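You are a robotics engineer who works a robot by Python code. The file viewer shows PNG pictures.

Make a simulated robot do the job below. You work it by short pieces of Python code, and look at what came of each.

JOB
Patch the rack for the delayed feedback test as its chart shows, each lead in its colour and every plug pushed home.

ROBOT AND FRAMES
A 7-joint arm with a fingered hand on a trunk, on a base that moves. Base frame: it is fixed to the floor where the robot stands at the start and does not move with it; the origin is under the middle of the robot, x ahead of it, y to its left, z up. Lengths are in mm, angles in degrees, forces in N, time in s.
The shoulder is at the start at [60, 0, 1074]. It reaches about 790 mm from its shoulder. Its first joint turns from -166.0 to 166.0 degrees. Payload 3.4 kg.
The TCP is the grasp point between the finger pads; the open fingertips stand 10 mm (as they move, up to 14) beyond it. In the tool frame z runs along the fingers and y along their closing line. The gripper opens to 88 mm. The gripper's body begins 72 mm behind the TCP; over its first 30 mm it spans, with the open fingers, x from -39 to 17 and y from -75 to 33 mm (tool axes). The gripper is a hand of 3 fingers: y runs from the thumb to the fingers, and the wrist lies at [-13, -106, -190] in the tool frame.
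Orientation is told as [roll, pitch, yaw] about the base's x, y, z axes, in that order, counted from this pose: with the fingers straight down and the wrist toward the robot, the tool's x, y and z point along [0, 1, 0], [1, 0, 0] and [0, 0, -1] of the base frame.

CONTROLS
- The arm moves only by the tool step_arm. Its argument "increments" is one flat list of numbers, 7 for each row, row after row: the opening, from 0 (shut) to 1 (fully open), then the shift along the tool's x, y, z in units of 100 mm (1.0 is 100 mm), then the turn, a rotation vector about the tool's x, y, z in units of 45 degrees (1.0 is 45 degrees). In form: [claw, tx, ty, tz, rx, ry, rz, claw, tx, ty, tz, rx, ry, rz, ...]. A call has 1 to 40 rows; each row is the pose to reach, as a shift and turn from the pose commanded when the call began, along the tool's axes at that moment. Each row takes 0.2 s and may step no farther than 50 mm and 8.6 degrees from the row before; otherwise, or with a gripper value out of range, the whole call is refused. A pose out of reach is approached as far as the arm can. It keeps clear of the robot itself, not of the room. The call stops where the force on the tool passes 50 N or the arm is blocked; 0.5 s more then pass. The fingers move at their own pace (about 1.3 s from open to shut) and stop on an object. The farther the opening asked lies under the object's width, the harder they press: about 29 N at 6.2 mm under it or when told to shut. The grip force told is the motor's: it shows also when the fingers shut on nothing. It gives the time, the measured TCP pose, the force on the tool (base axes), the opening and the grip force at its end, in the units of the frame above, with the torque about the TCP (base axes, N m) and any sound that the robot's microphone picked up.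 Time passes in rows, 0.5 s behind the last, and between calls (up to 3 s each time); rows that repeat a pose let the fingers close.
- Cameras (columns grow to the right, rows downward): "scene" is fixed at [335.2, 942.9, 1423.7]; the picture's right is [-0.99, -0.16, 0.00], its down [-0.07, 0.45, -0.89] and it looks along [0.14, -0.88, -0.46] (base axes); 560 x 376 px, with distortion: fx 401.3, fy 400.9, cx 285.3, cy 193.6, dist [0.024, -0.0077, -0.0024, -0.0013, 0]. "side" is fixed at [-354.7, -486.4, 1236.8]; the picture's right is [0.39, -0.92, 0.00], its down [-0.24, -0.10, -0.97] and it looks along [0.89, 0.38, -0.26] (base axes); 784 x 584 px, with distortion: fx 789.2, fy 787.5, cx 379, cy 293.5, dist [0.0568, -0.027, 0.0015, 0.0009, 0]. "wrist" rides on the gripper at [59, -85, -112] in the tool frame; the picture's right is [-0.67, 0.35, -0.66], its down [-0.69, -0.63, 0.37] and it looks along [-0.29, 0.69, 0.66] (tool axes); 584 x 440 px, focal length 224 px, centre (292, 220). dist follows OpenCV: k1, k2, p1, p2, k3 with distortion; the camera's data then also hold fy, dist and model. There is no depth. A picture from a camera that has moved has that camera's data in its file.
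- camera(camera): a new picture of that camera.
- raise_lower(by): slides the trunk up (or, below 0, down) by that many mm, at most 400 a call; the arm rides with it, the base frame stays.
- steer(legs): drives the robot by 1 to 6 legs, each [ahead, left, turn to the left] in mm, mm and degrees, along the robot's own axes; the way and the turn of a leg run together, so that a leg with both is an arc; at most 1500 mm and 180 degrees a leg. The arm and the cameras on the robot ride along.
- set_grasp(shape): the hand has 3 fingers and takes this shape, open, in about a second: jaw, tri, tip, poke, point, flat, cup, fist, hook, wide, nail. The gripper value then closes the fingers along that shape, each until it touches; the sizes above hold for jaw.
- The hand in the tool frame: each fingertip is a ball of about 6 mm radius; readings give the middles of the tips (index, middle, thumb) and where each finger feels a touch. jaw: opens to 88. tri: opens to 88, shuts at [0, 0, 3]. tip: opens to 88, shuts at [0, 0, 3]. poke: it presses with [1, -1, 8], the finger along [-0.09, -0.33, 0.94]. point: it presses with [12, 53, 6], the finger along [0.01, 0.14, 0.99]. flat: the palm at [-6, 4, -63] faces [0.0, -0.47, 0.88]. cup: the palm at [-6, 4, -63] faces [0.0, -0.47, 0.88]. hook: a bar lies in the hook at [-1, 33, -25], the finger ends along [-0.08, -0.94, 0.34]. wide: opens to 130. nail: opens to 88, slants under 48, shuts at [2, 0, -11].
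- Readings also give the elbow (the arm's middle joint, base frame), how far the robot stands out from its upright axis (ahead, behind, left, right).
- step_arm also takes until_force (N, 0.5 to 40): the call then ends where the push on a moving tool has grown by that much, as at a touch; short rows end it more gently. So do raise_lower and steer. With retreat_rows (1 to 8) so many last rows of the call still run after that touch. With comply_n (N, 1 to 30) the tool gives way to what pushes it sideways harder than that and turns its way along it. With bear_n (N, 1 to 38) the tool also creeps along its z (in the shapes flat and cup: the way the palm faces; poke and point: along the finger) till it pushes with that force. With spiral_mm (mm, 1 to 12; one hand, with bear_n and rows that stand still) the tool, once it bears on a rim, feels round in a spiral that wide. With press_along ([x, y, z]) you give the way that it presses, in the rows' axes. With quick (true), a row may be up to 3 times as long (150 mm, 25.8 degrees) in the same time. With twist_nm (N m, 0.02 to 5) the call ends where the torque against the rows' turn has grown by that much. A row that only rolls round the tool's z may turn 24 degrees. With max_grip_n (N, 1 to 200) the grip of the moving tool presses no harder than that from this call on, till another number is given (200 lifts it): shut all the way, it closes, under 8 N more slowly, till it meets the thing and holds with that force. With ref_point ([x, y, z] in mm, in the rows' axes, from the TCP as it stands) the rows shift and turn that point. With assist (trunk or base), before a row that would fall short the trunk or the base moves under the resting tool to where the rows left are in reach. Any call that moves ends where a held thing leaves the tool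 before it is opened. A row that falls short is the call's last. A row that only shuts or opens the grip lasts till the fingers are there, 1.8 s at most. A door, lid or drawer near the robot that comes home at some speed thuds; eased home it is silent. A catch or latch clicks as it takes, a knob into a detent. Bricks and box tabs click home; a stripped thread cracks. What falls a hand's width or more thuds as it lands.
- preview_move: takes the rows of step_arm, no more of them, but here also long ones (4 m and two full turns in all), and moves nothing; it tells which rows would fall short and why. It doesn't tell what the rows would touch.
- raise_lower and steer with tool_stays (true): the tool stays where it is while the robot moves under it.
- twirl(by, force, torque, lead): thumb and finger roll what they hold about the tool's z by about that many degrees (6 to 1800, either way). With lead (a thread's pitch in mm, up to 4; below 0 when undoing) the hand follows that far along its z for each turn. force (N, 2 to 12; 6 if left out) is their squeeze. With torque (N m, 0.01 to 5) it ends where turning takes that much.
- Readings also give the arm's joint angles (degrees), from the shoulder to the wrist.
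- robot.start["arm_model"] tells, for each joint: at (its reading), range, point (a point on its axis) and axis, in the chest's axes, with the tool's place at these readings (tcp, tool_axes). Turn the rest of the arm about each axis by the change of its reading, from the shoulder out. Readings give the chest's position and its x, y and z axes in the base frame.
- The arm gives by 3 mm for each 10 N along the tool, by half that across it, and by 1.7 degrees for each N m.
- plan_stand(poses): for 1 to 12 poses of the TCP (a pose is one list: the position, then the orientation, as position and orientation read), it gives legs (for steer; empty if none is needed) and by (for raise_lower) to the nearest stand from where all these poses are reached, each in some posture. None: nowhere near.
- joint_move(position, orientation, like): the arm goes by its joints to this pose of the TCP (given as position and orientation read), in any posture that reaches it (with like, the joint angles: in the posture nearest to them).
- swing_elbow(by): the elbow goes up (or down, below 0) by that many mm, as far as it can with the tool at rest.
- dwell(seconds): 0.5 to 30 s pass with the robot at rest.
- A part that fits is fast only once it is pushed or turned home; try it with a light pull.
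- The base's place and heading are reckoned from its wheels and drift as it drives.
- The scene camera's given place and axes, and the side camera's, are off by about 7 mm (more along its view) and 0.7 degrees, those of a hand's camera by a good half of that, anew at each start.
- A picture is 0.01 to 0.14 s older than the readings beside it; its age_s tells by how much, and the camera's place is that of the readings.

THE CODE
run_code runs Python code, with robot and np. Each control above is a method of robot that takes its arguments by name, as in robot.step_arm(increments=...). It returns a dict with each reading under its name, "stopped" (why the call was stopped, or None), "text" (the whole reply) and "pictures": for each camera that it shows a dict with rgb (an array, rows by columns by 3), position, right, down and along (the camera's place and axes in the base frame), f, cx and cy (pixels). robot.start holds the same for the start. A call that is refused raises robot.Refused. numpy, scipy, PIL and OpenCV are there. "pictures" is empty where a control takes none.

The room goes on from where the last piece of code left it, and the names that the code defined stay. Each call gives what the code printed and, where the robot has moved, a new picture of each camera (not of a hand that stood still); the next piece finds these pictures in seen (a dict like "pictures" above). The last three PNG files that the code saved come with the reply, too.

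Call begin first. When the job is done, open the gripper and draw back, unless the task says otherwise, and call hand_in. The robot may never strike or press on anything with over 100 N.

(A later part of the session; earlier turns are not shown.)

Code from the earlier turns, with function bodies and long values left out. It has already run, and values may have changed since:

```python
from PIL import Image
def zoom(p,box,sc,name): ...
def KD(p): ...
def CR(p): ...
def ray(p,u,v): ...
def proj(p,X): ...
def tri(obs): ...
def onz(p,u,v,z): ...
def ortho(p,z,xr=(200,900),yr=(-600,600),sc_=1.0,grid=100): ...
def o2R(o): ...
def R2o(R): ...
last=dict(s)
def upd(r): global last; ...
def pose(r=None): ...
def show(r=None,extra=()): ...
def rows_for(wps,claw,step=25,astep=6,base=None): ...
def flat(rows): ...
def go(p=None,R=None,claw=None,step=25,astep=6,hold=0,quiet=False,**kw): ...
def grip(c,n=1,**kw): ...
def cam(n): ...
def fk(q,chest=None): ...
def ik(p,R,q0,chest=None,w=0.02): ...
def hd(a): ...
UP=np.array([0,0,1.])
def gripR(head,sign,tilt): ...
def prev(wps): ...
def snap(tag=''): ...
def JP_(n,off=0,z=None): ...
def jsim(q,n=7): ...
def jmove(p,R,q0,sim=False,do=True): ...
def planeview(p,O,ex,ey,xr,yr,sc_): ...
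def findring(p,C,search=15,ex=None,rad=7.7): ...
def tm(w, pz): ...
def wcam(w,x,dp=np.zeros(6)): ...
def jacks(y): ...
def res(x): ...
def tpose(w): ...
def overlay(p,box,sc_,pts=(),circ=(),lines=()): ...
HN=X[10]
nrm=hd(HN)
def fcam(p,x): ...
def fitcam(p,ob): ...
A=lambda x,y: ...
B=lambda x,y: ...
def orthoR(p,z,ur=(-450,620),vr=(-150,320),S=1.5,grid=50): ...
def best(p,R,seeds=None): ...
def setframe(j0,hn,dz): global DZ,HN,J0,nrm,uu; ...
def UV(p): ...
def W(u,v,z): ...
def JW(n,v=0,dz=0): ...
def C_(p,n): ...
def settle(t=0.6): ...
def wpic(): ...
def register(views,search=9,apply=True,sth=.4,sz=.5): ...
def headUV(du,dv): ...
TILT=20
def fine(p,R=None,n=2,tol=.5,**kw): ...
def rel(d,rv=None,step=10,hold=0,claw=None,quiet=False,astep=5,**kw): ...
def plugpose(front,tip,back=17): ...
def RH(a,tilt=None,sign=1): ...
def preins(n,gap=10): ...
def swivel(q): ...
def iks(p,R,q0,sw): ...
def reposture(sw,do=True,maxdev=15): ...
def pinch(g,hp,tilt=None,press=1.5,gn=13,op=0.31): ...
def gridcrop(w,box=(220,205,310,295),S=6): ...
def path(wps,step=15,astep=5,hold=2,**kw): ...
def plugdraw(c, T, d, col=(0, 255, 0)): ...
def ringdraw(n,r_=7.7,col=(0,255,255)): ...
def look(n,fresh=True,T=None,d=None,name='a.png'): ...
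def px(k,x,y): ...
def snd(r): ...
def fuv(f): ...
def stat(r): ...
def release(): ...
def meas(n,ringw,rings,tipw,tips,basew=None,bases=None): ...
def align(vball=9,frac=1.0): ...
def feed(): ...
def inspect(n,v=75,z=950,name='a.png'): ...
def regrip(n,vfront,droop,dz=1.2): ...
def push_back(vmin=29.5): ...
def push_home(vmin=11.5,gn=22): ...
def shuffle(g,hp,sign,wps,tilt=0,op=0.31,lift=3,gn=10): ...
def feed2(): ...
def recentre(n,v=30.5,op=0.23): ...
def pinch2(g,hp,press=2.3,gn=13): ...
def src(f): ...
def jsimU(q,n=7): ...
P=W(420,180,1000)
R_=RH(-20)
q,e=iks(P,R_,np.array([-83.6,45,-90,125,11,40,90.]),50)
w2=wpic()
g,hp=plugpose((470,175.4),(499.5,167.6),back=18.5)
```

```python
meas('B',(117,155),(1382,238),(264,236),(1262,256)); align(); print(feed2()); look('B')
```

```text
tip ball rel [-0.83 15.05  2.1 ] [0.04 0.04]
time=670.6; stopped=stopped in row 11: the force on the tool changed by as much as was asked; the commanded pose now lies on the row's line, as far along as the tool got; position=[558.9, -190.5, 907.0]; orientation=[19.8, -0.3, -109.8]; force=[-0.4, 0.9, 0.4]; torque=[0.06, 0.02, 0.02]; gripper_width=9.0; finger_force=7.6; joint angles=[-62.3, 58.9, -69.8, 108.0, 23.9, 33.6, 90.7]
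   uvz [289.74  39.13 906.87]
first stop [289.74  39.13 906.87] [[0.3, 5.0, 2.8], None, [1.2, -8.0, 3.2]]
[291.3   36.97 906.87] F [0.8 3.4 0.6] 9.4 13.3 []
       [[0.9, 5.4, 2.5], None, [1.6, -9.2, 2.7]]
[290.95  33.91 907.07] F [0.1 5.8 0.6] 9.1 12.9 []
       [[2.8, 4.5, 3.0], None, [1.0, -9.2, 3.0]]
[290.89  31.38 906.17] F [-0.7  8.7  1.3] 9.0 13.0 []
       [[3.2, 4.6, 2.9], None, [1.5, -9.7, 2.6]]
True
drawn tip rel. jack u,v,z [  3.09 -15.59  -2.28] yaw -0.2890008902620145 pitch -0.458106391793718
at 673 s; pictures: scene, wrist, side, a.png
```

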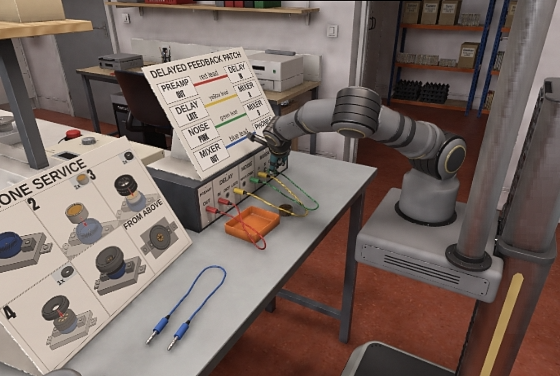

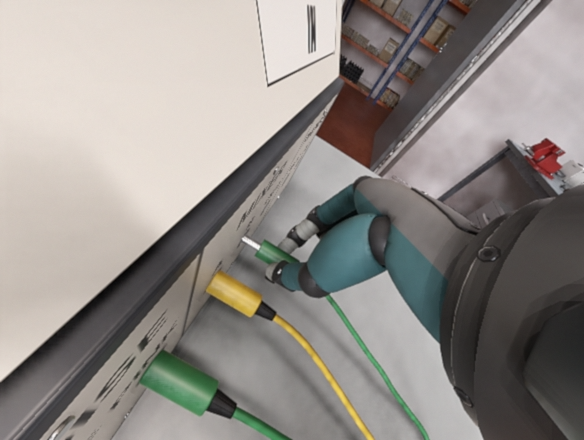

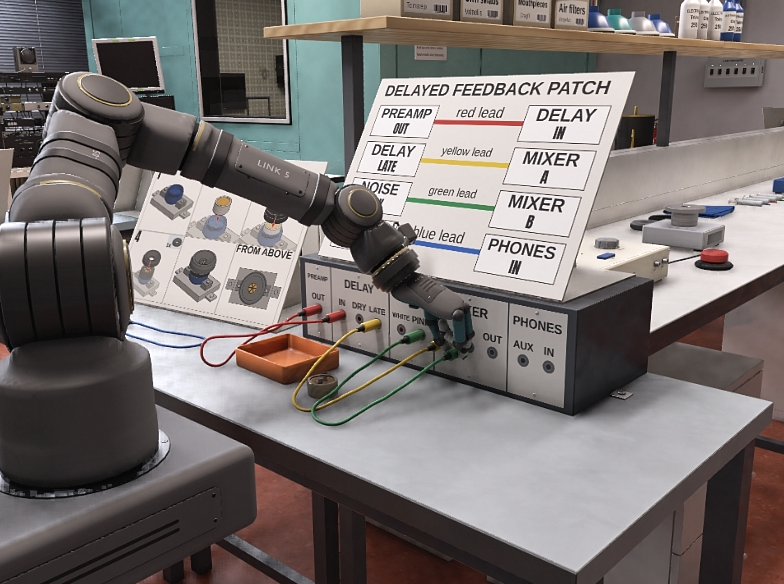

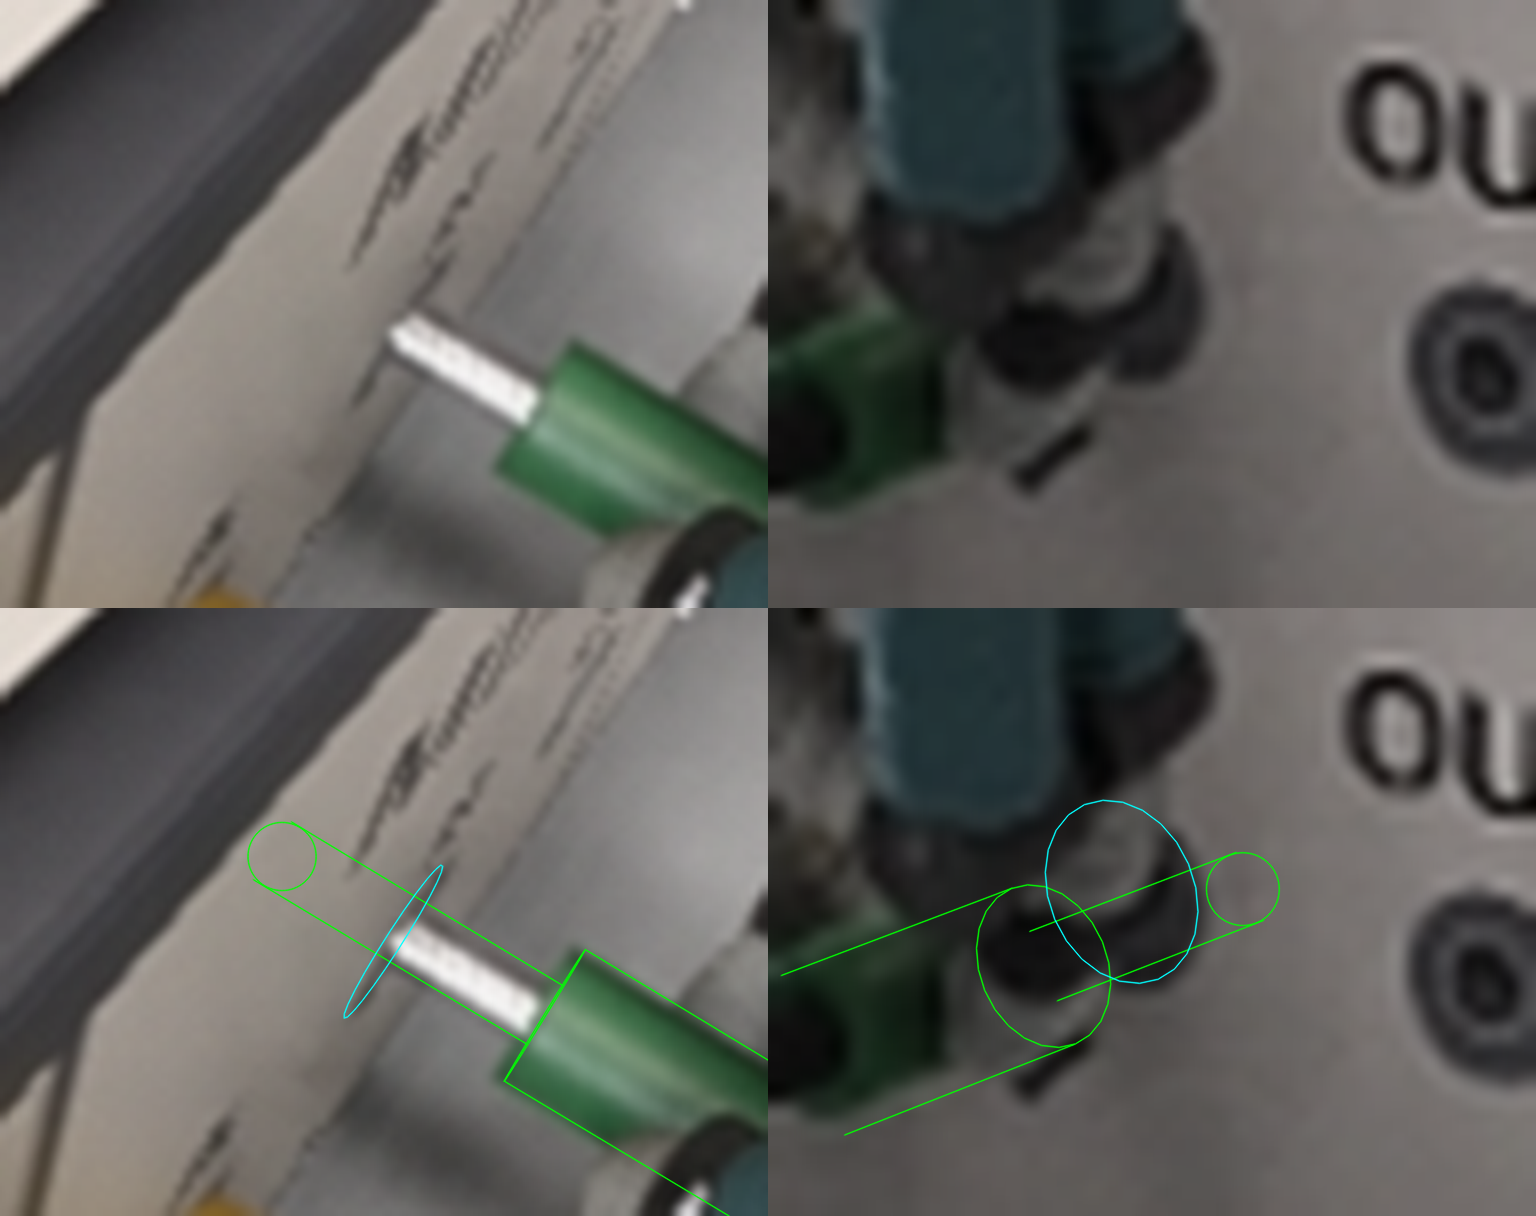

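```python
def release(op=0.29):
    for i in range(4):
        F=fuv(last.get('mean force') or last['force'])
        if F[1]<2.5: break
        stat(rel(-nrm*min(5,F[1]/2.6),step=2.5,hold=2,quiet=True))
    grip(0.0,2,max_grip_n=6); stat(grip(op,2))
    stat(rel(UP*30-nrm*14,step=6,quiet=True))
if push_home():
    release(0.24); w5=inspect('B')
else:
    look('B',T=JW('B',-30),d=nrm)
```

```text
[290.44  28.36 907.07] F [-1.4  8.6  2.4] 7.2 22.1 []
       [[1.5, 5.1, 2.9], None, [1.0, -9.5, 2.5]]
[291.41  27.8  906.77] F [-1.1 13.7  3.8] 7.2 21.9 []
       [[0.9, 4.1, 3.3], None, [-0.1, -9.6, 1.5]]
[291.89  22.31 906.37] F [-0.6 10.2  2.1] 7.1 21.8 []
       [[1.3, 4.7, 3.0], None, [1.0, -9.1, 1.1]]
[289.84  19.86 906.87] F [-1.3 11.8  2.7] 7.1 22.0 []
       [[0.0, 5.1, 3.0], None, [0.6, -7.8, 2.2]]
[291.53  17.77 905.87] F [-1.7 14.5  1.6] 7.1 21.5 ['heard: snap']
       [[1.4, 4.4, 3.5], None, [0.5, -8.7, 2.0]]
[291.58  17.32 905.87] F [-2.7 17.6  2.8] 7.1 22.3 []
       [[1.0, 5.2, 3.7], None, [0.6, -9.5, 1.8]]
[291.24  13.09 907.17] F [-3.1 14.8  3.7] 8.0 21.8 []
       [[1.4, 4.9, 2.9], None, [-3.3, -9.2, 2.0]]
snapped True [0.04, 0.04, -0.1]
[290.67  14.47 907.57] F [-1.7  8.   1.9] 7.8 21.6 []
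[292.21  16.99 907.27] F [-0.4  2.4  2.7] 7.4 22.4 []
[292.45  15.   906.57] F [-0.   0.5  0.6] 18.7 0.1 []
[292.16  30.18 935.87] F [-0.3  0.6 -0.7] 18.5 0.1 []
time=687.4; stopped=None; position=[526.5, -176.3, 950.8]; orientation=[20.4, -0.1, -109.9]; force=[0.0, -0.1, -0.2]; torque=[-0.01, 0.03, 0.02]; gripper_width=18.5; finger_force=0.0; joint angles=[-73.5, 52.1, -79.3, 117.0, 20.1, 35.3, 89.7]
at 688 s; pictures: scene, wrist, side, a.png
```

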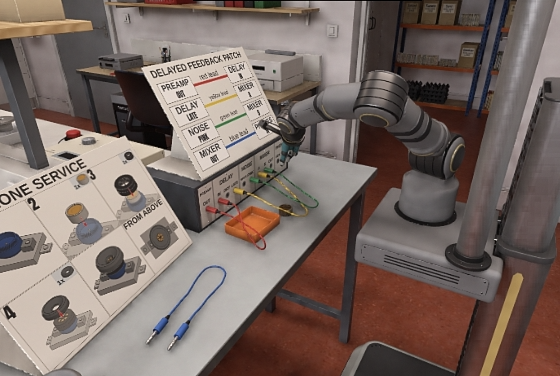

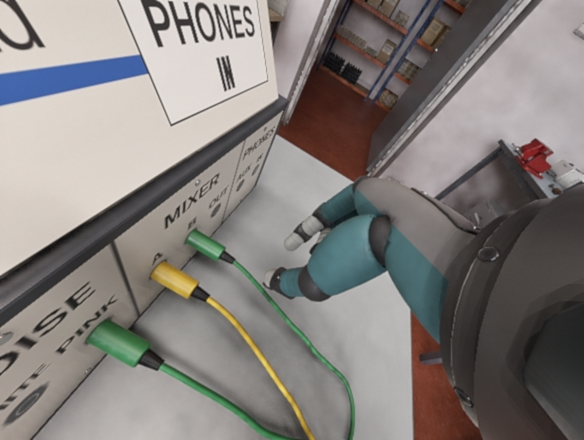

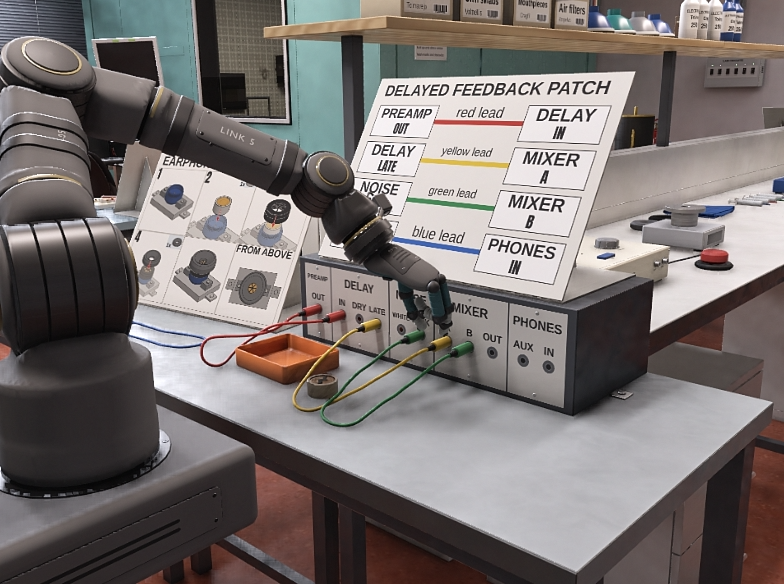

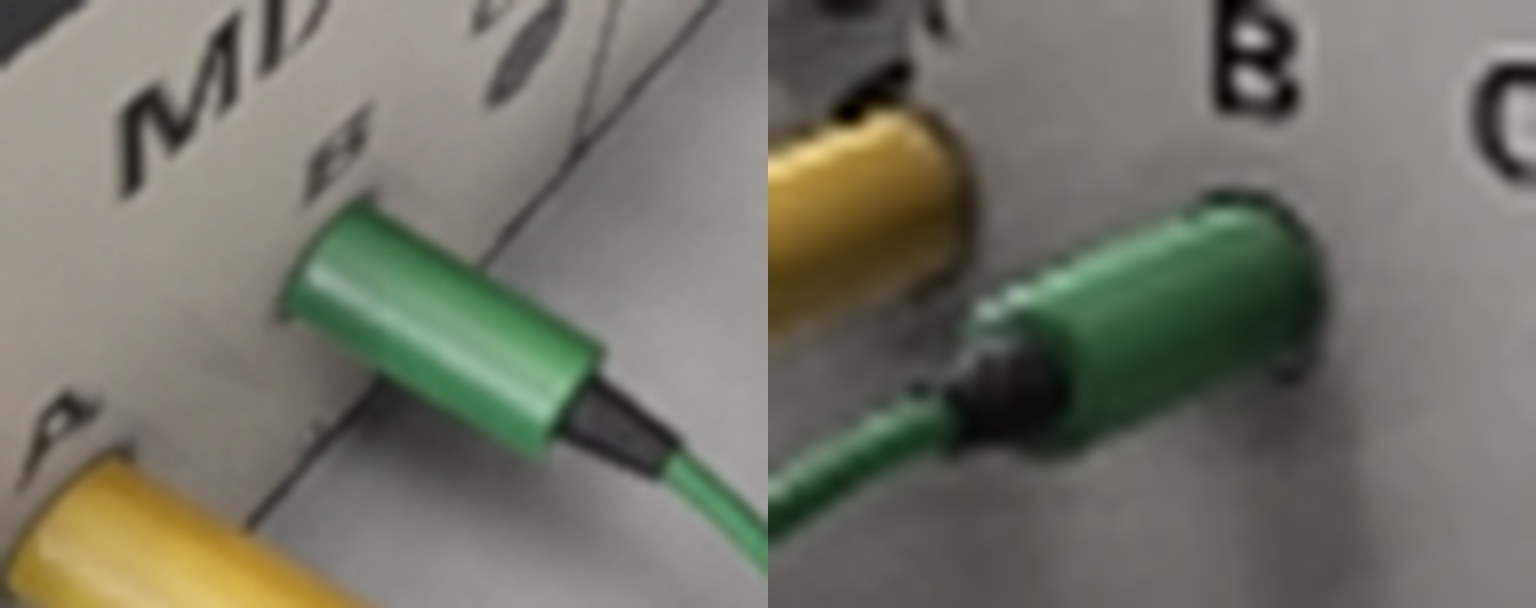

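```python
r=go(W(330,150,1050),RH(10,10),step=20,claw=0.31); settle()
s=C_(cam('side'),'side'); sc=C_(cam('scene'),'scene')
a=orthoR(sc,854,(-480,620),(-20,320),1.4,50); b=orthoR(s,854,(-480,620),(-20,320),1.4,50)
Image.fromarray(np.vstack([a,b])).save('a.png')
print({k:last[k] for k in last if k not in('text','pictures')})
```

```text
time=689.9; stopped=None; position=[439.9, -191.1, 1051.1]; orientation=[9.9, 0.2, -99.7]; force=[0.8, 0.5, 0.2]; torque=[0.0, -0.01, 0.01]; gripper_width=24.0; finger_force=0.1; joint angles=[-94.5, 37.3, -110.6, 124.5, 6.6, 45.6, 66.8]
{'stopped': None, 'time': 690.5, 'position': [439.8, -191.1, 1050.9], 'orientation': [9.8, 0.1, -99.8], 'force': [-0.3, -0.2, -1.0], 'mean force': [-0.28, 0.25, -0.12], 'torque': [-0.01, 0.0, 0.02], 'gripper_width': 24.0, 'finger_force': 0.1, 'shape': 'tip', 'fingertips': [[0.2, 20.0, 3.5], [-6.4, -3.4, -39.7], [0.2, -21.0, 3.2]], 'joint angles': [-94.4, 37.4, -110.5, 124.5, 6.6, 45.6, 66.8], 'elbow': [211.1, 147.6, 1292.1], 'trunk travel left (down, up)': [-553.0, 37.0], 'robot x, y, heading': [79.7, 33.3, -19.8], 'stands out': [447.0, 268.0, 277.0, 274.0], 'chest position': [81.8, 34.4, 1078.7], 'chest axes': [[0.9415, -0.337, 0.0005], [0.337, 0.9415, -0.0008], [-0.0002, 0.0009, 1.0]]}
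at 690 s; pictures: scene, wrist, side, a.png
```

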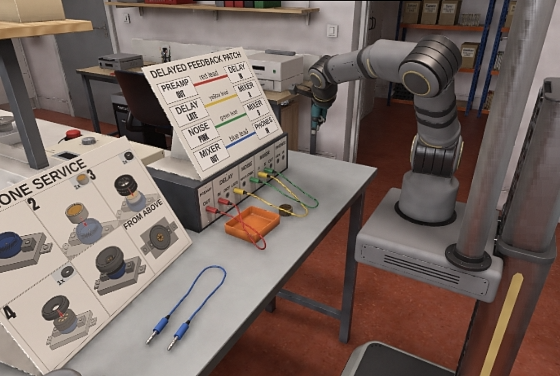

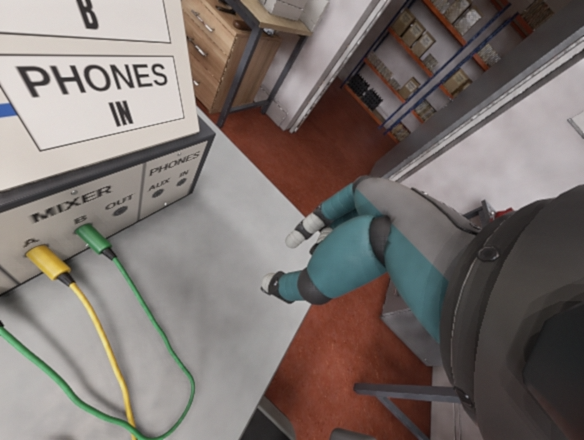

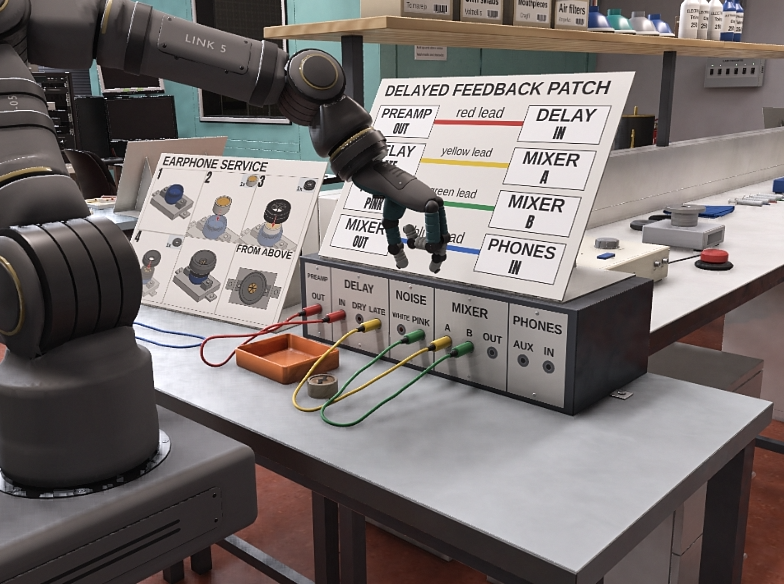

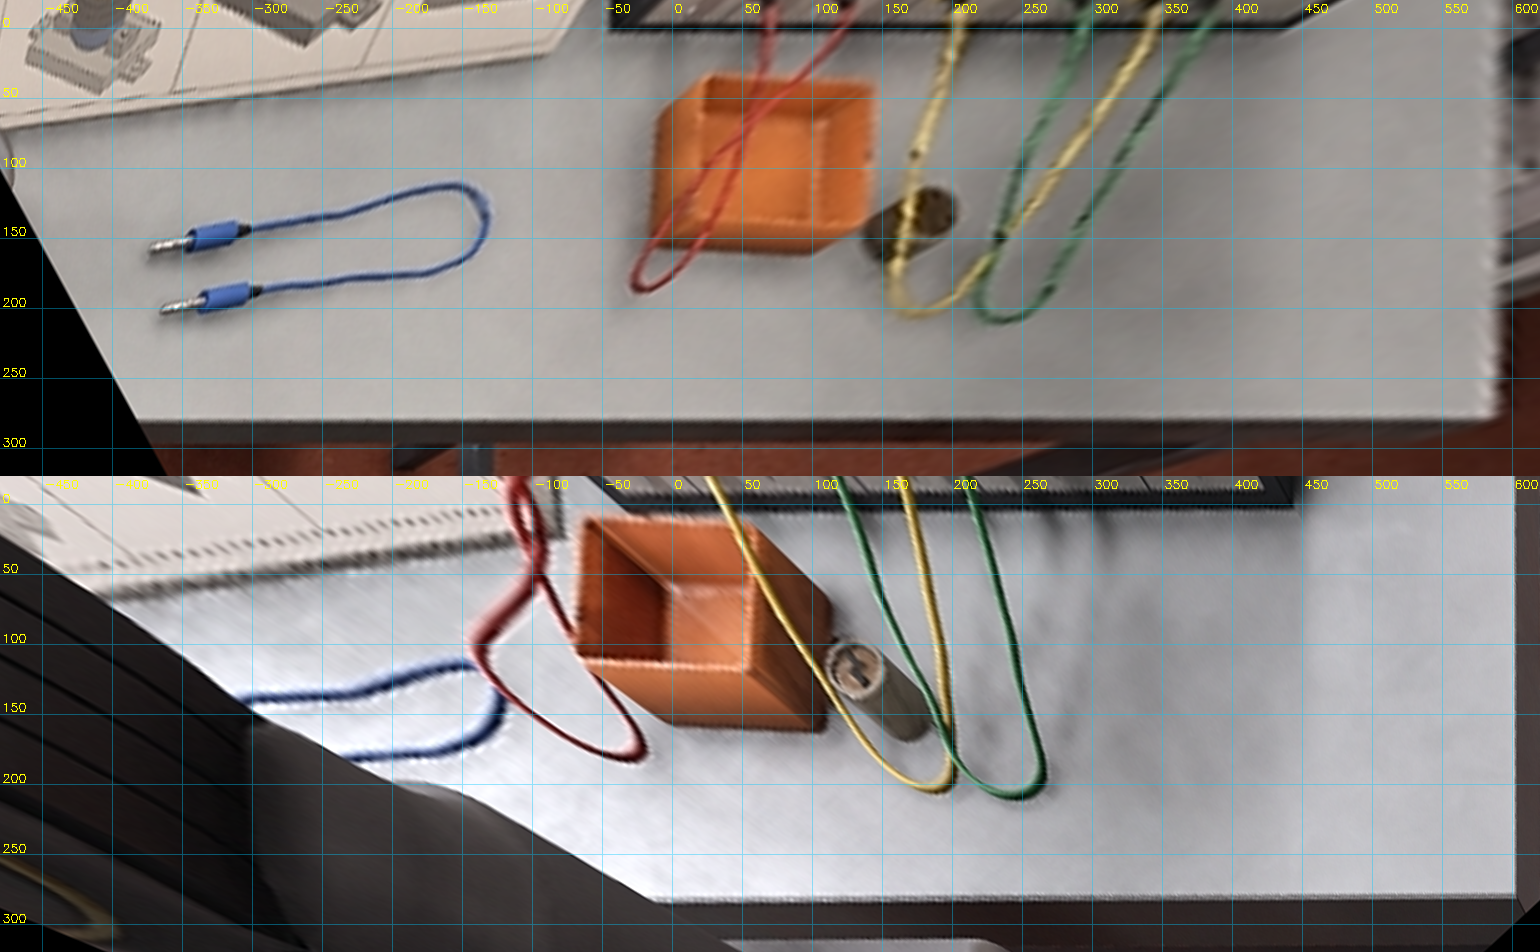

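```python
r=upd(robot.steer(legs=[[0,190,0]],until_force=8)); show(r); xy=r['robot x, y, heading']; print(xy,UV(np.array([xy[0],xy[1],0])),UV(pose()[0]))
P=W(-150,170,1020); R_=RH(98)
for sw in (-30,0,30,50):
  for q0 in ([-60,30,-60,120,0,40,0],[60,30,-120,120,0,40,0],[-77,-38,-106,111,-20,30,-34]):
    q,e=iks(P,R_,np.array(q0,float),sw); print(sw,q.round(0),round(e,1))
```

```text
time=694.7; stopped=None; position=[505.2, -9.7, 1050.0]; orientation=[9.8, 0.1, -99.7]; force=[0.1, -0.5, 0.4]; torque=[0.01, 0.02, 0.03]; gripper_width=24.0; finger_force=0.0; joint angles=[-94.2, 37.3, -110.4, 124.4, 6.5, 45.5, 66.8]
[147.2, 213.5, -19.7] [ 48.45 563.05  -0.13] [ 137.68  150.71 1049.87]
-30 [-99. -30. -65. 135. -62.  26.  75.] 0.0
-30 [ 164.   11. -147.  139.  -64.   26.  108.] 85.2
-30 [-99. -30. -65. 135. -62.  26.  75.] 0.0
0 [-24. -11.  -0. 135.  22.  15.   4.] 0.0
0 [ 164.   12. -147.  139.  -64.   26.  108.] 83.2
0 [-24. -11.  -0. 135.  22.  15.   4.] 0.0
30 [ 51. -30.  65. 135.  75.  36. -36.] 0.0
30 [ 164.   12. -147.  139.  -64.   26.  108.] 84.0
30 [ 51. -30.  65. 135.  75.  36. -36.] 0.0
50 [ 63. -48.  70. 135.  88.  52. -40.] 0.0
50 [ 164.   13. -147.  140.  -64.   25.  108.] 85.9
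50 [ 63. -48.  70. 135.  88.  52. -40.] 0.0
at 695 s; pictures: scene, wrist, side
```

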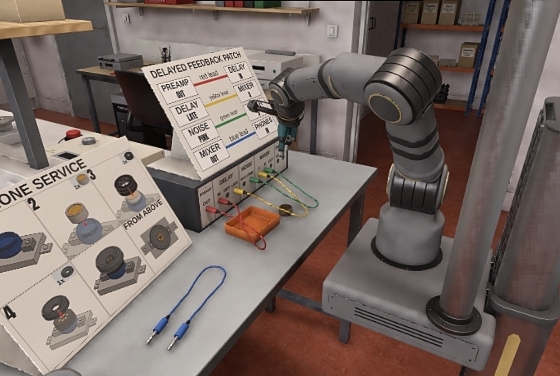

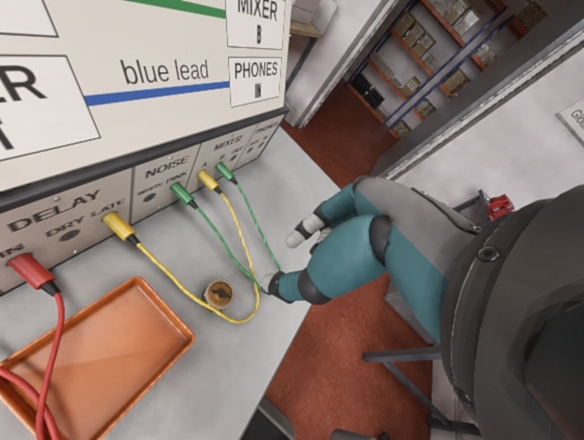

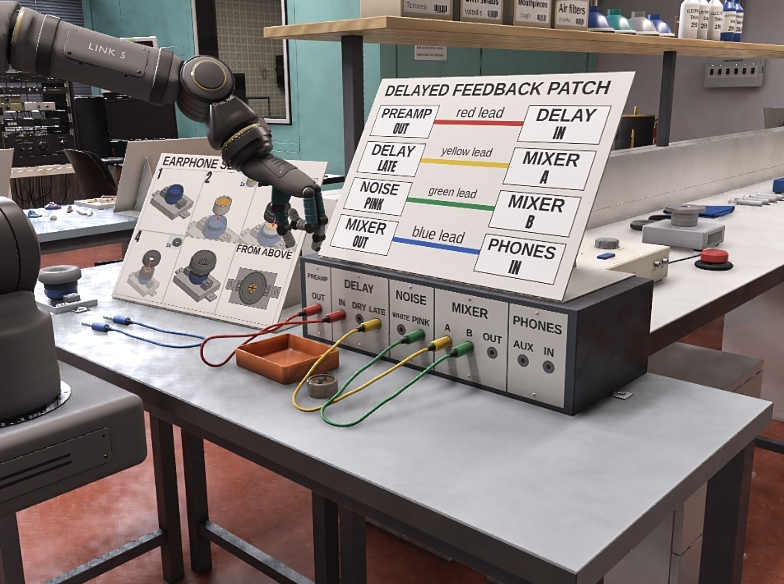

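```python
WP=[(-324,147,860,100),(-310,150,910,85),(-270,155,940,50),(-180,175,950,0),(-50,225,920,-45),(100,238,890,-55),(300,238,885,-65),(530,235,885,-75),(535,195,862,-75)]
def interp(WP,n=4):
    out=[]
    for a,b in zip(WP[:-1],WP[1:]):
        for t in np.arange(n)/n: out.append(np.array(a)*(1-t)+np.array(b)*t)
    return out+[np.array(WP[-1],float)]
q=np.array([-38,70,-79,99,28,75,125.])
for i,w in enumerate(interp(WP)[::-1]):
    q,e=ik(W(*w[:3]),RH(w[3]),q)
    if i%2==0: print(w.round(0),q.round(0),round(e,1),'sw',round(swivel(q)),'elbow',UV(fk(q)[2][3]).round(0))
```

```text
[535. 195. 862. -75.] [ 21.  87. -72.  47.  33.  72. 117.] 0.0 sw 72 elbow [ 168.  270. 1084.]
[532. 215. 874. -75.] [ 17.  84. -72.  57.  33.  68. 113.] 0.0 sw 72 elbow [ 151.  263. 1098.]
[530. 235. 885. -75.] [ 14.  81. -73.  65.  33.  65. 109.] 0.0 sw 71 elbow [ 139.  259. 1111.]
[415. 236. 885. -70.] [-14.  74. -74.  98.  33.  55. 107.] 0.0 sw 68 elbow [  18.  250. 1144.]
[300. 238. 885. -65.] [-39.  70. -76. 117.  33.  53. 111.] 0.0 sw 66 elbow [ -85.  291. 1162.]
[200. 238. 888. -60.] [-62.  68. -79. 127.  33.  58. 118.] 0.0 sw 66 elbow [-154.  360. 1170.]
[100. 238. 890. -55.] [-82.  68. -79. 128.  33.  67. 128.] 0.0 sw 65 elbow [-190.  437. 1172.]
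[ 25. 232. 905. -50.] [-93.  67. -80. 122.  32.  76. 135.] 0.0 sw 65 elbow [-197.  481. 1176.]
[-50. 225. 920. -45.] [-98.  67. -80. 113.  31.  84. 140.] 0.0 sw 65 elbow [-198.  506. 1175.]
[-115.  200.  935.  -22.] [-104.   66.  -80.  107.   27.   79.  132.] 0.0 sw 64 elbow [-195.  531. 1180.]
[-180.  175.  950.    0.] [-107.   64.  -79.  101.   23.   71.  122.] 0.0 sw 63 elbow [-190.  543. 1187.]
[-225.  165.  945.   25.] [-112.   60.  -77.  105.   20.   54.  108.] 0.0 sw 58 elbow [-179.  560. 1203.]
[-270.  155.  940.   50.] [-112.   53.  -72.  108.   17.   35.   91.] 0.0 sw 49 elbow [-164.  552. 1229.]
[-290.  152.  925.   68.] [-106.   45.  -63.  112.   14.   19.   77.] 0.0 sw 39 elbow [-149.  528. 1254.]
[-310.  150.  910.   85.] [-90.  36. -46. 113.   8.   6.  62.] 0.0 sw 25 elbow [-126.  479. 1277.]
[-317.  148.  885.   92.] [-77.  36. -33. 112.   3.  -1.  56.] 0.0 sw 18 elbow [-120.  446. 1275.]
[-324.  147.  860.  100.] [-64.  37. -20. 110.  -4.  -6.  53.] 0.0 sw 12 elbow [-113.  411. 1267.]
at 695 s; pictures: none, as the robot has not moved
```

```python
for tl in (0,8):
  q=np.array([21,87,-72,47,33,72,117.]); print('tilt',tl)
  WP[-2]=(500,235,885,-65); WP[-1]=(500,200,862,-65)
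  for i,w in enumerate(interp(WP)[::-1]):
    q,e=ik(W(*w[:3]),RH(w[3],tl),q)
    if i%2==0: print(w.round(0),q.round(0),round(e,1),'sw',round(swivel(q)),'elbow',UV(fk(q)[2][3]).round(0))
```

```text
tilt 0
[500. 200. 862. -65.] [ 25.  84. -67.  40.  32.  84.  98.] 0.0 sw 67 elbow [ 185.  281. 1092.]
[500. 218. 874. -65.] [ 22.  81. -68.  50.  31.  80.  94.] 0.0 sw 67 elbow [ 171.  274. 1107.]
[500. 235. 885. -65.] [ 19.  78. -69.  57.  31.  77.  91.] 0.0 sw 66 elbow [ 161.  270. 1120.]
[400. 236. 885. -65.] [ -4.  71. -71.  86.  31.  70.  92.] 0.0 sw 64 elbow [  60.  251. 1152.]
[300. 238. 885. -65.] [-25.  67. -73. 104.  31.  70.  97.] 0.0 sw 62 elbow [ -27.  269. 1172.]
[200. 238. 888. -60.] [-47.  63. -76. 116.  31.  71. 103.] 0.0 sw 60 elbow [-104.  318. 1189.]
[100. 238. 890. -55.] [-67.  61. -77. 121.  32.  76. 112.] 0.0 sw 59 elbow [-154.  382. 1199.]
[ 25. 232. 905. -50.] [-79.  60. -78. 117.  32.  83. 119.] 0.0 sw 58 elbow [-172.  426. 1204.]
[-50. 225. 920. -45.] [-86.  60. -77. 109.  32.  90. 126.] 0.0 sw 57 elbow [-179.  454. 1204.]
[-115.  200.  935.  -22.] [-90.  60. -75.  98.  27.  89. 119.] 0.0 sw 57 elbow [-183.  472. 1203.]
[-180.  175.  950.    0.] [-92.  60. -72.  87.  23.  86. 109.] 0.0 sw 56 elbow [-186.  478. 1199.]
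[-225.  165.  945.   25.] [-96.  59. -69.  87.  18.  74.  96.] 0.0 sw 54 elbow [-185.  497. 1203.]
[-270.  155.  940.   50.] [-99.  56. -66.  89.  15.  59.  81.] 0.0 sw 50 elbow [-180.  507. 1212.]
[-290.  152.  925.   68.] [-100.   53.  -62.   93.   13.   45.   70.] 0.0 sw 45 elbow [-174.  510. 1223.]
[-310.  150.  910.   85.] [-97.  49. -56.  97.  11.  32.  56.] 0.0 sw 39 elbow [-165.  499. 1236.]
[-317.  148.  885.   92.] [-93.  49. -50.  98.  11.  24.  50.] 0.0 sw 35 elbow [-166.  487. 1234.]
[-324.  147.  860.  100.] [-87.  49. -43.  99.  10.  16.  44.] 0.0 sw 31 elbow [-166.  470. 1231.]
tilt 8
[500. 200. 862. -65.] [ 16.  81. -68.  57.  32.  71. 100.] 0.0 sw 67 elbow [ 147.  262. 1106.]
[500. 218. 874. -65.] [ 14.  79. -69.  63.  31.  69.  97.] 0.0 sw 66 elbow [ 138.  260. 1119.]
[500. 235. 885. -65.] [ 12.  76. -70.  69.  31.  66.  94.] 0.0 sw 66 elbow [ 131.  260. 1130.]
[400. 236. 885. -65.] [-10.  70. -72.  94.  31.  62.  96.] 0.0 sw 64 elbow [  35.  253. 1157.]
[300. 238. 885. -65.] [-31.  67. -75. 110.  31.  62. 103.] 0.0 sw 63 elbow [ -50.  278. 1174.]
[200. 238. 888. -60.] [-53.  64. -77. 121.  31.  65. 109.] 0.0 sw 61 elbow [-124.  335. 1187.]
[100. 238. 890. -55.] [-73.  62. -78. 124.  32.  72. 119.] 0.0 sw 60 elbow [-169.  404. 1193.]
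[ 25. 232. 905. -50.] [-85.  62. -79. 120.  31.  79. 126.] 0.0 sw 60 elbow [-182.  448. 1198.]
[-50. 225. 920. -45.] [-91.  62. -78. 111.  32.  87. 132.] 0.0 sw 60 elbow [-187.  475. 1197.]
[-115.  200.  935.  -22.] [-96.  61. -77. 102.  27.  85. 124.] 0.0 sw 59 elbow [-188.  496. 1199.]
[-180.  175.  950.    0.] [-98.  61. -75.  93.  22.  80. 114.] 0.0 sw 58 elbow [-187.  504. 1199.]
[-225.  165.  945.   25.] [-103.   58.  -72.   95.   18.   66.  101.] 0.0 sw 55 elbow [-182.  522. 1208.]
[-270.  155.  940.   50.] [-104.   54.  -68.   97.   15.   50.   85.] 0.0 sw 49 elbow [-173.  526. 1222.]
[-290.  152.  925.   68.] [-103.   49.  -63.  101.   13.   35.   73.] 0.0 sw 43 elbow [-163.  520. 1237.]
[-310.  150.  910.   85.] [-96.  44. -53. 104.  11.  22.  58.] 0.0 sw 34 elbow [-150.  495. 1254.]
[-317.  148.  885.   92.] [-89.  43. -45. 104.  10.  14.  51.] 0.0 sw 29 elbow [-149.  475. 1253.]
[-324.  147.  860.  100.] [-80.  43. -36. 104.   8.   7.  44.] 0.0 sw 24 elbow [-146.  449. 1249.]
at 695 s; pictures: none, as the robot has not moved
```

```python
r=go(W(-50,190,1020),RH(-10,0),step=20)
r=go(W(-200,170,990),RH(15,0),step=20)
r=go(W(-300,150,965),RH(70,0),step=15)
r=go(W(-324,147,928),RH(100,0),step=12); settle(); w2=wpic(); print(UV(last['elbow']))
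Image.fromarray(orthoR(w2,858,(-390,-260),(120,215),8,10)).save('a.png')
```

```text
time=697.2; stopped=None; position=[531.4, 180.7, 1021.7]; orientation=[-0.1, 0.1, -119.8]; force=[1.0, 0.8, -0.2]; torque=[0.02, -0.04, -0.04]; gripper_width=24.1; finger_force=0.1; joint angles=[-96.6, 54.8, -92.1, 105.6, 18.5, 86.0, 96.4]
time=699.4; stopped=None; position=[600.4, 312.8, 989.7]; orientation=[-0.1, 0.0, -94.6]; force=[0.0, 0.6, -0.6]; torque=[0.03, -0.01, -0.04]; gripper_width=24.1; finger_force=0.1; joint angles=[-97.0, 59.8, -78.6, 86.5, 21.7, 84.2, 95.4]
time=701.8; stopped=None; position=[653.8, 404.2, 963.9]; orientation=[0.0, -0.6, -39.6]; force=[-0.6, -0.6, -0.5]; torque=[0.03, 0.01, -0.04]; gripper_width=24.1; finger_force=0.1; joint angles=[-101.6, 53.1, -67.8, 89.9, 16.3, 49.7, 62.9]
time=703.3; stopped=None; position=[664.1, 423.9, 927.2]; orientation=[-0.2, 0.2, -9.8]; force=[-0.7, -0.6, -0.4]; torque=[-0.02, 0.01, 0.0]; gripper_width=24.1; finger_force=0.0; joint angles=[-93.7, 43.6, -53.5, 98.2, 17.3, 25.5, 33.9]
[-149.    487.05 1257.57]
at 704 s; pictures: scene, wrist, side, a.png
```

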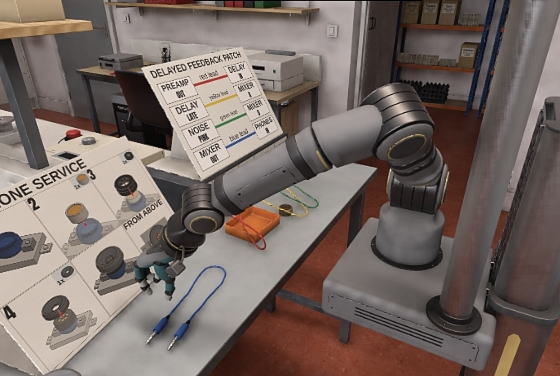

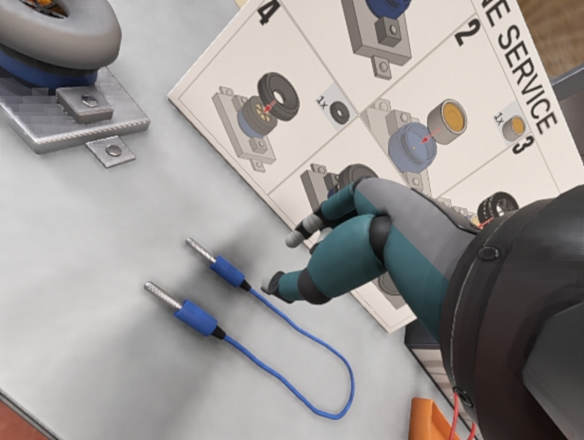

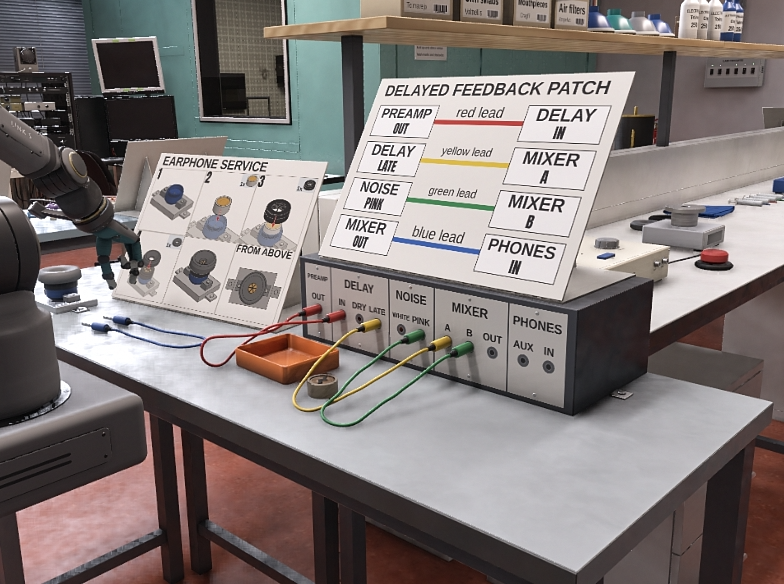

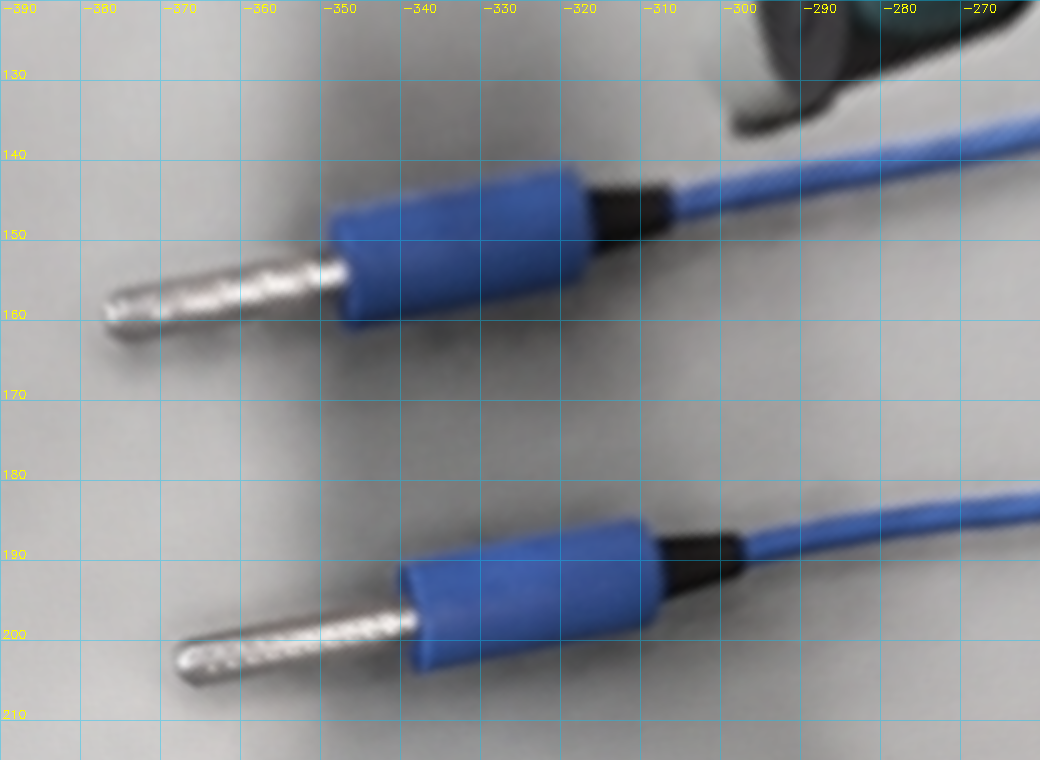

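```python
g,hp=plugpose((-347.5,153.6),(-377,159.5),back=16); print(g,hp-HN)
def lowpinch(g,hp,sign=1,tilt=0,op=0.31,gn=10):
    Rq=gripR(hp,sign,tilt); G=W(*g,860)
    go(G+UP*10,Rq,step=10,hold=2,quiet=True,claw=op)
    e=G-pose()[0]; e[2]=-15; r=rel(e*[1.4,1.4,1],step=1.2,until_force=2.0,quiet=True); z=UV(pose()[0])[2]
    if not r['stopped'] or z>863: print('unexpected height',z); return False
    r=rel(-UP*1.0,step=1,hold=1,quiet=True)
    grip(0.0,2,max_grip_n=6); r=grip(0.0,1,max_grip_n=gn); show(r,['fingertips','touch'])
    return r['gripper_width']>5
go(W(*g,895),gripR(hp,1,0),step=10,claw=0.31)
L1=[(W(*g,875),gripR(hp,1,0))]+[(W(u,v,z),RH(a,0)) for u,v,z,a in [(-310,145,910,92),(-240,130,945,55),(-140,140,955,5),(-40,200,935,-45),(50,238,905,-62)]]
prev(L1+[(W(130,242,890),RH(-65,0)),(W(480,242,885),RH(-65,0))])
print(len(rows_for(L1,0,18,6)))
```

```text
[-331.81  150.46] 101.30993247402023
time=705.1; stopped=None; position=[664.5, 431.4, 895.5]; orientation=[0.3, 0.2, -8.5]; force=[-0.6, -0.3, 0.1]; torque=[-0.01, 0.02, -0.02]; gripper_width=24.1; finger_force=0.1; joint angles=[-91.5, 47.0, -49.6, 98.2, 18.9, 21.0, 33.9]
every row is in reach
fingertips at the last pose, as now bent (base frame): [[285.0, -304.0, 880.0], [307.0, -295.0, 924.0], [326.0, -300.0, 881.0]]
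36
at 705 s; pictures: scene, wrist, side
```

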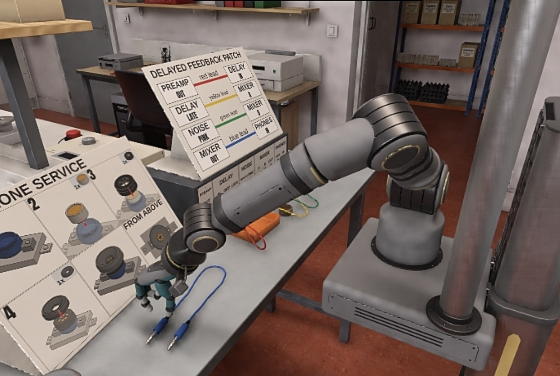

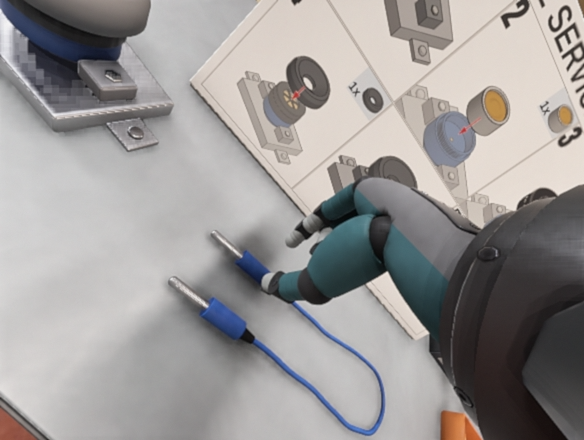

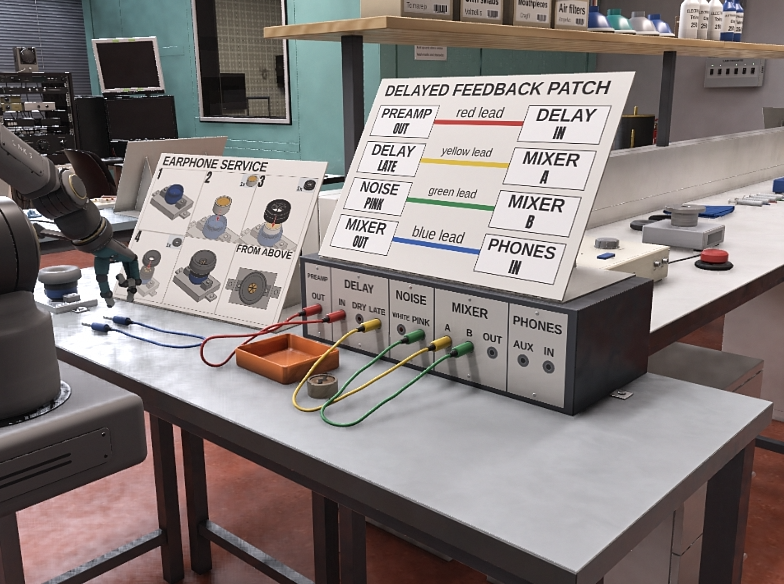

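```python
if lowpinch(g,hp,gn=11):
    r=rel(UP*12,step=4,hold=1,quiet=True); show(r,['fingertips','touch'])
    t=r.get('touch')
    if r['gripper_width']>5 and t and t[0] and t[2] and (t[0][2]+t[2][2])/2<3.8:
        L1=[(W(u,v,z),RH(a,0)) for u,v,z,a in [(-310,145,910,92),(-240,130,945,55),(-140,140,955,5),(-40,200,935,-45),(35,236,905,-60),(60,240,875,-65)]]
        r=path(L1,step=18,astep=6,hold=1); print(r.get('touch'),r['fingertips'])
```

```text
time=709.2; stopped=stopped in row 12: the force on the tool changed by as much as was asked; the commanded pose now lies on the row's line, as far along as the tool got; position=[663.7, 430.7, 860.0]; orientation=[0.3, 0.2, -8.4]; force=[0.2, -0.5, -0.3]; torque=[0.0, 0.01, 0.02]; gripper_width=27.3; finger_force=0.0; joint angles=[-89.3, 51.2, -46.2, 97.9, 20.4, 16.8, 34.6]
   uvz [-330.37  150.2   859.87]
time=712.5; stopped=None; position=[663.6, 430.7, 860.4]; orientation=[0.3, -0.1, -8.4]; force=[0.7, 0.5, 3.1]; torque=[0.03, -0.03, 0.02]; gripper_width=5.9; finger_force=10.8; joint angles=[-89.4, 51.1, -46.3, 98.1, 20.4, 16.7, 34.7]; fingertips=[[0.2, 9.0, 3.8], [-5.9, -2.3, -48.6], [-1.0, -11.8, 1.9]]; touch=[[0.4, 7.1, 6.2], None, [-0.1, -7.5, 3.1]]
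time=713.5; stopped=None; position=[664.5, 432.7, 870.5]; orientation=[0.3, 0.1, -8.4]; force=[0.3, 0.1, 0.2]; torque=[-0.01, 0.0, 0.05]; gripper_width=6.0; finger_force=11.2; joint angles=[-90.1, 49.8, -47.2, 98.2, 19.8, 18.1, 34.6]; fingertips=[[0.2, 9.0, 3.8], [-5.9, -2.3, -48.6], [-1.0, -11.8, 1.9]]; touch=[[0.3, 5.5, 4.1], None, [0.2, -7.8, 3.0]]
time=721.0; stopped=None; position=[448.7, 93.5, 876.7]; orientation=[0.2, 0.0, -174.4]; force=[-0.2, -0.9, -0.3]; torque=[0.0, 0.01, 0.01]; gripper_width=6.0; finger_force=11.3; joint angles=[-69.3, 68.4, -77.0, 117.4, 41.6, 85.8, 119.7]
   uvz [ 59.62 238.74 876.57]
[[0.7, 5.1, 4.7], None, [0.1, -8.1, 2.8]] [[1.3, 8.4, 4.5], [-5.9, -2.3, -48.6], [-1.0, -11.8, 1.9]]
at 721 s; pictures: scene, wrist, side
```

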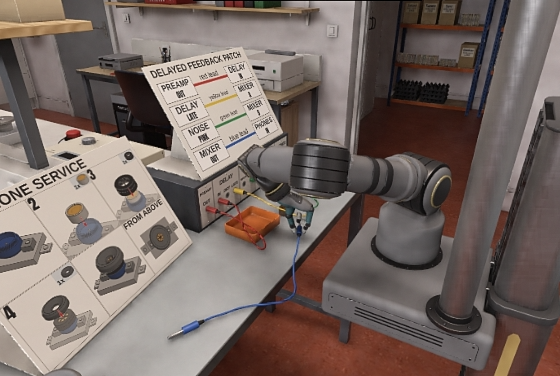

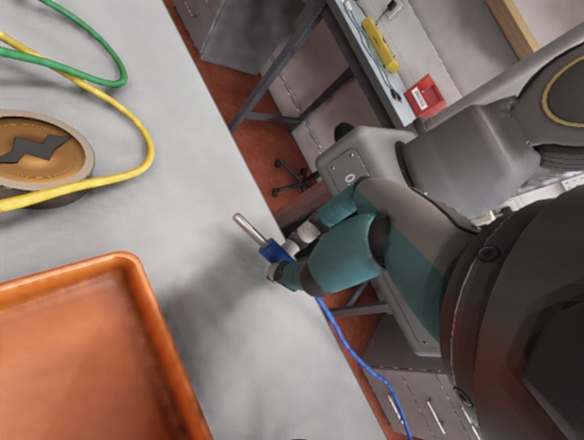

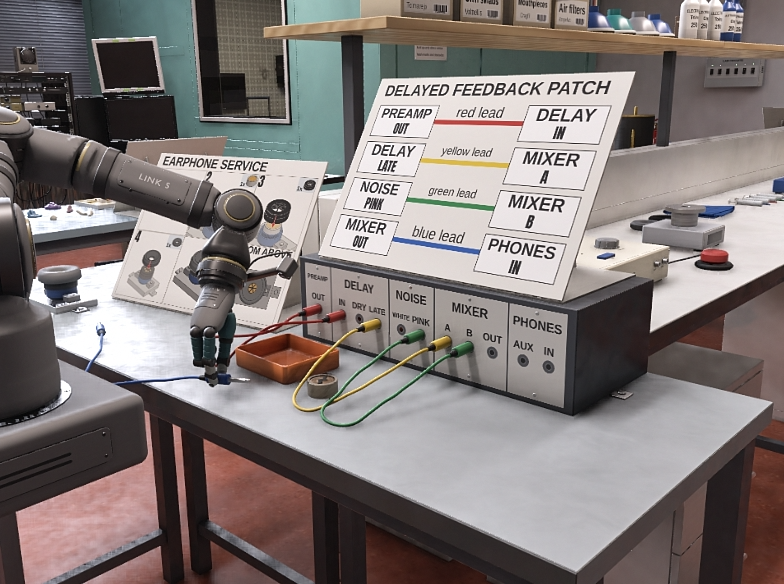

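```python
r=path([(W(75,215,915),RH(-78,0)),(W(135,205,920),RH(-88,0))],step=14,astep=5,hold=1); print(r.get('touch'),r['fingertips'])
sc=C_(cam('scene'),'scene'); s=C_(cam('side'),'side')
a=orthoR(sc,856,(-480,620),(100,340),1.4,50); b=orthoR(s,856,(-480,620),(100,340),1.4,50)
Image.fromarray(np.vstack([a,b])).save('a.png')
```

```text
time=723.3; stopped=None; position=[452.5, 8.4, 919.8]; orientation=[0.0, -0.1, 162.2]; force=[0.5, 0.0, -0.5]; torque=[0.0, -0.01, -0.03]; gripper_width=6.0; finger_force=11.1; joint angles=[-45.3, 68.8, -80.6, 102.8, 40.8, 98.9, 125.9]
   uvz [138.44 206.43 919.67]
[[0.5, 5.9, 3.8], None, [0.5, -8.6, 2.6]] [[1.3, 8.4, 4.5], [-5.9, -2.3, -48.6], [-1.0, -11.8, 1.9]]
at 724 s; pictures: scene, wrist, side, a.png
```

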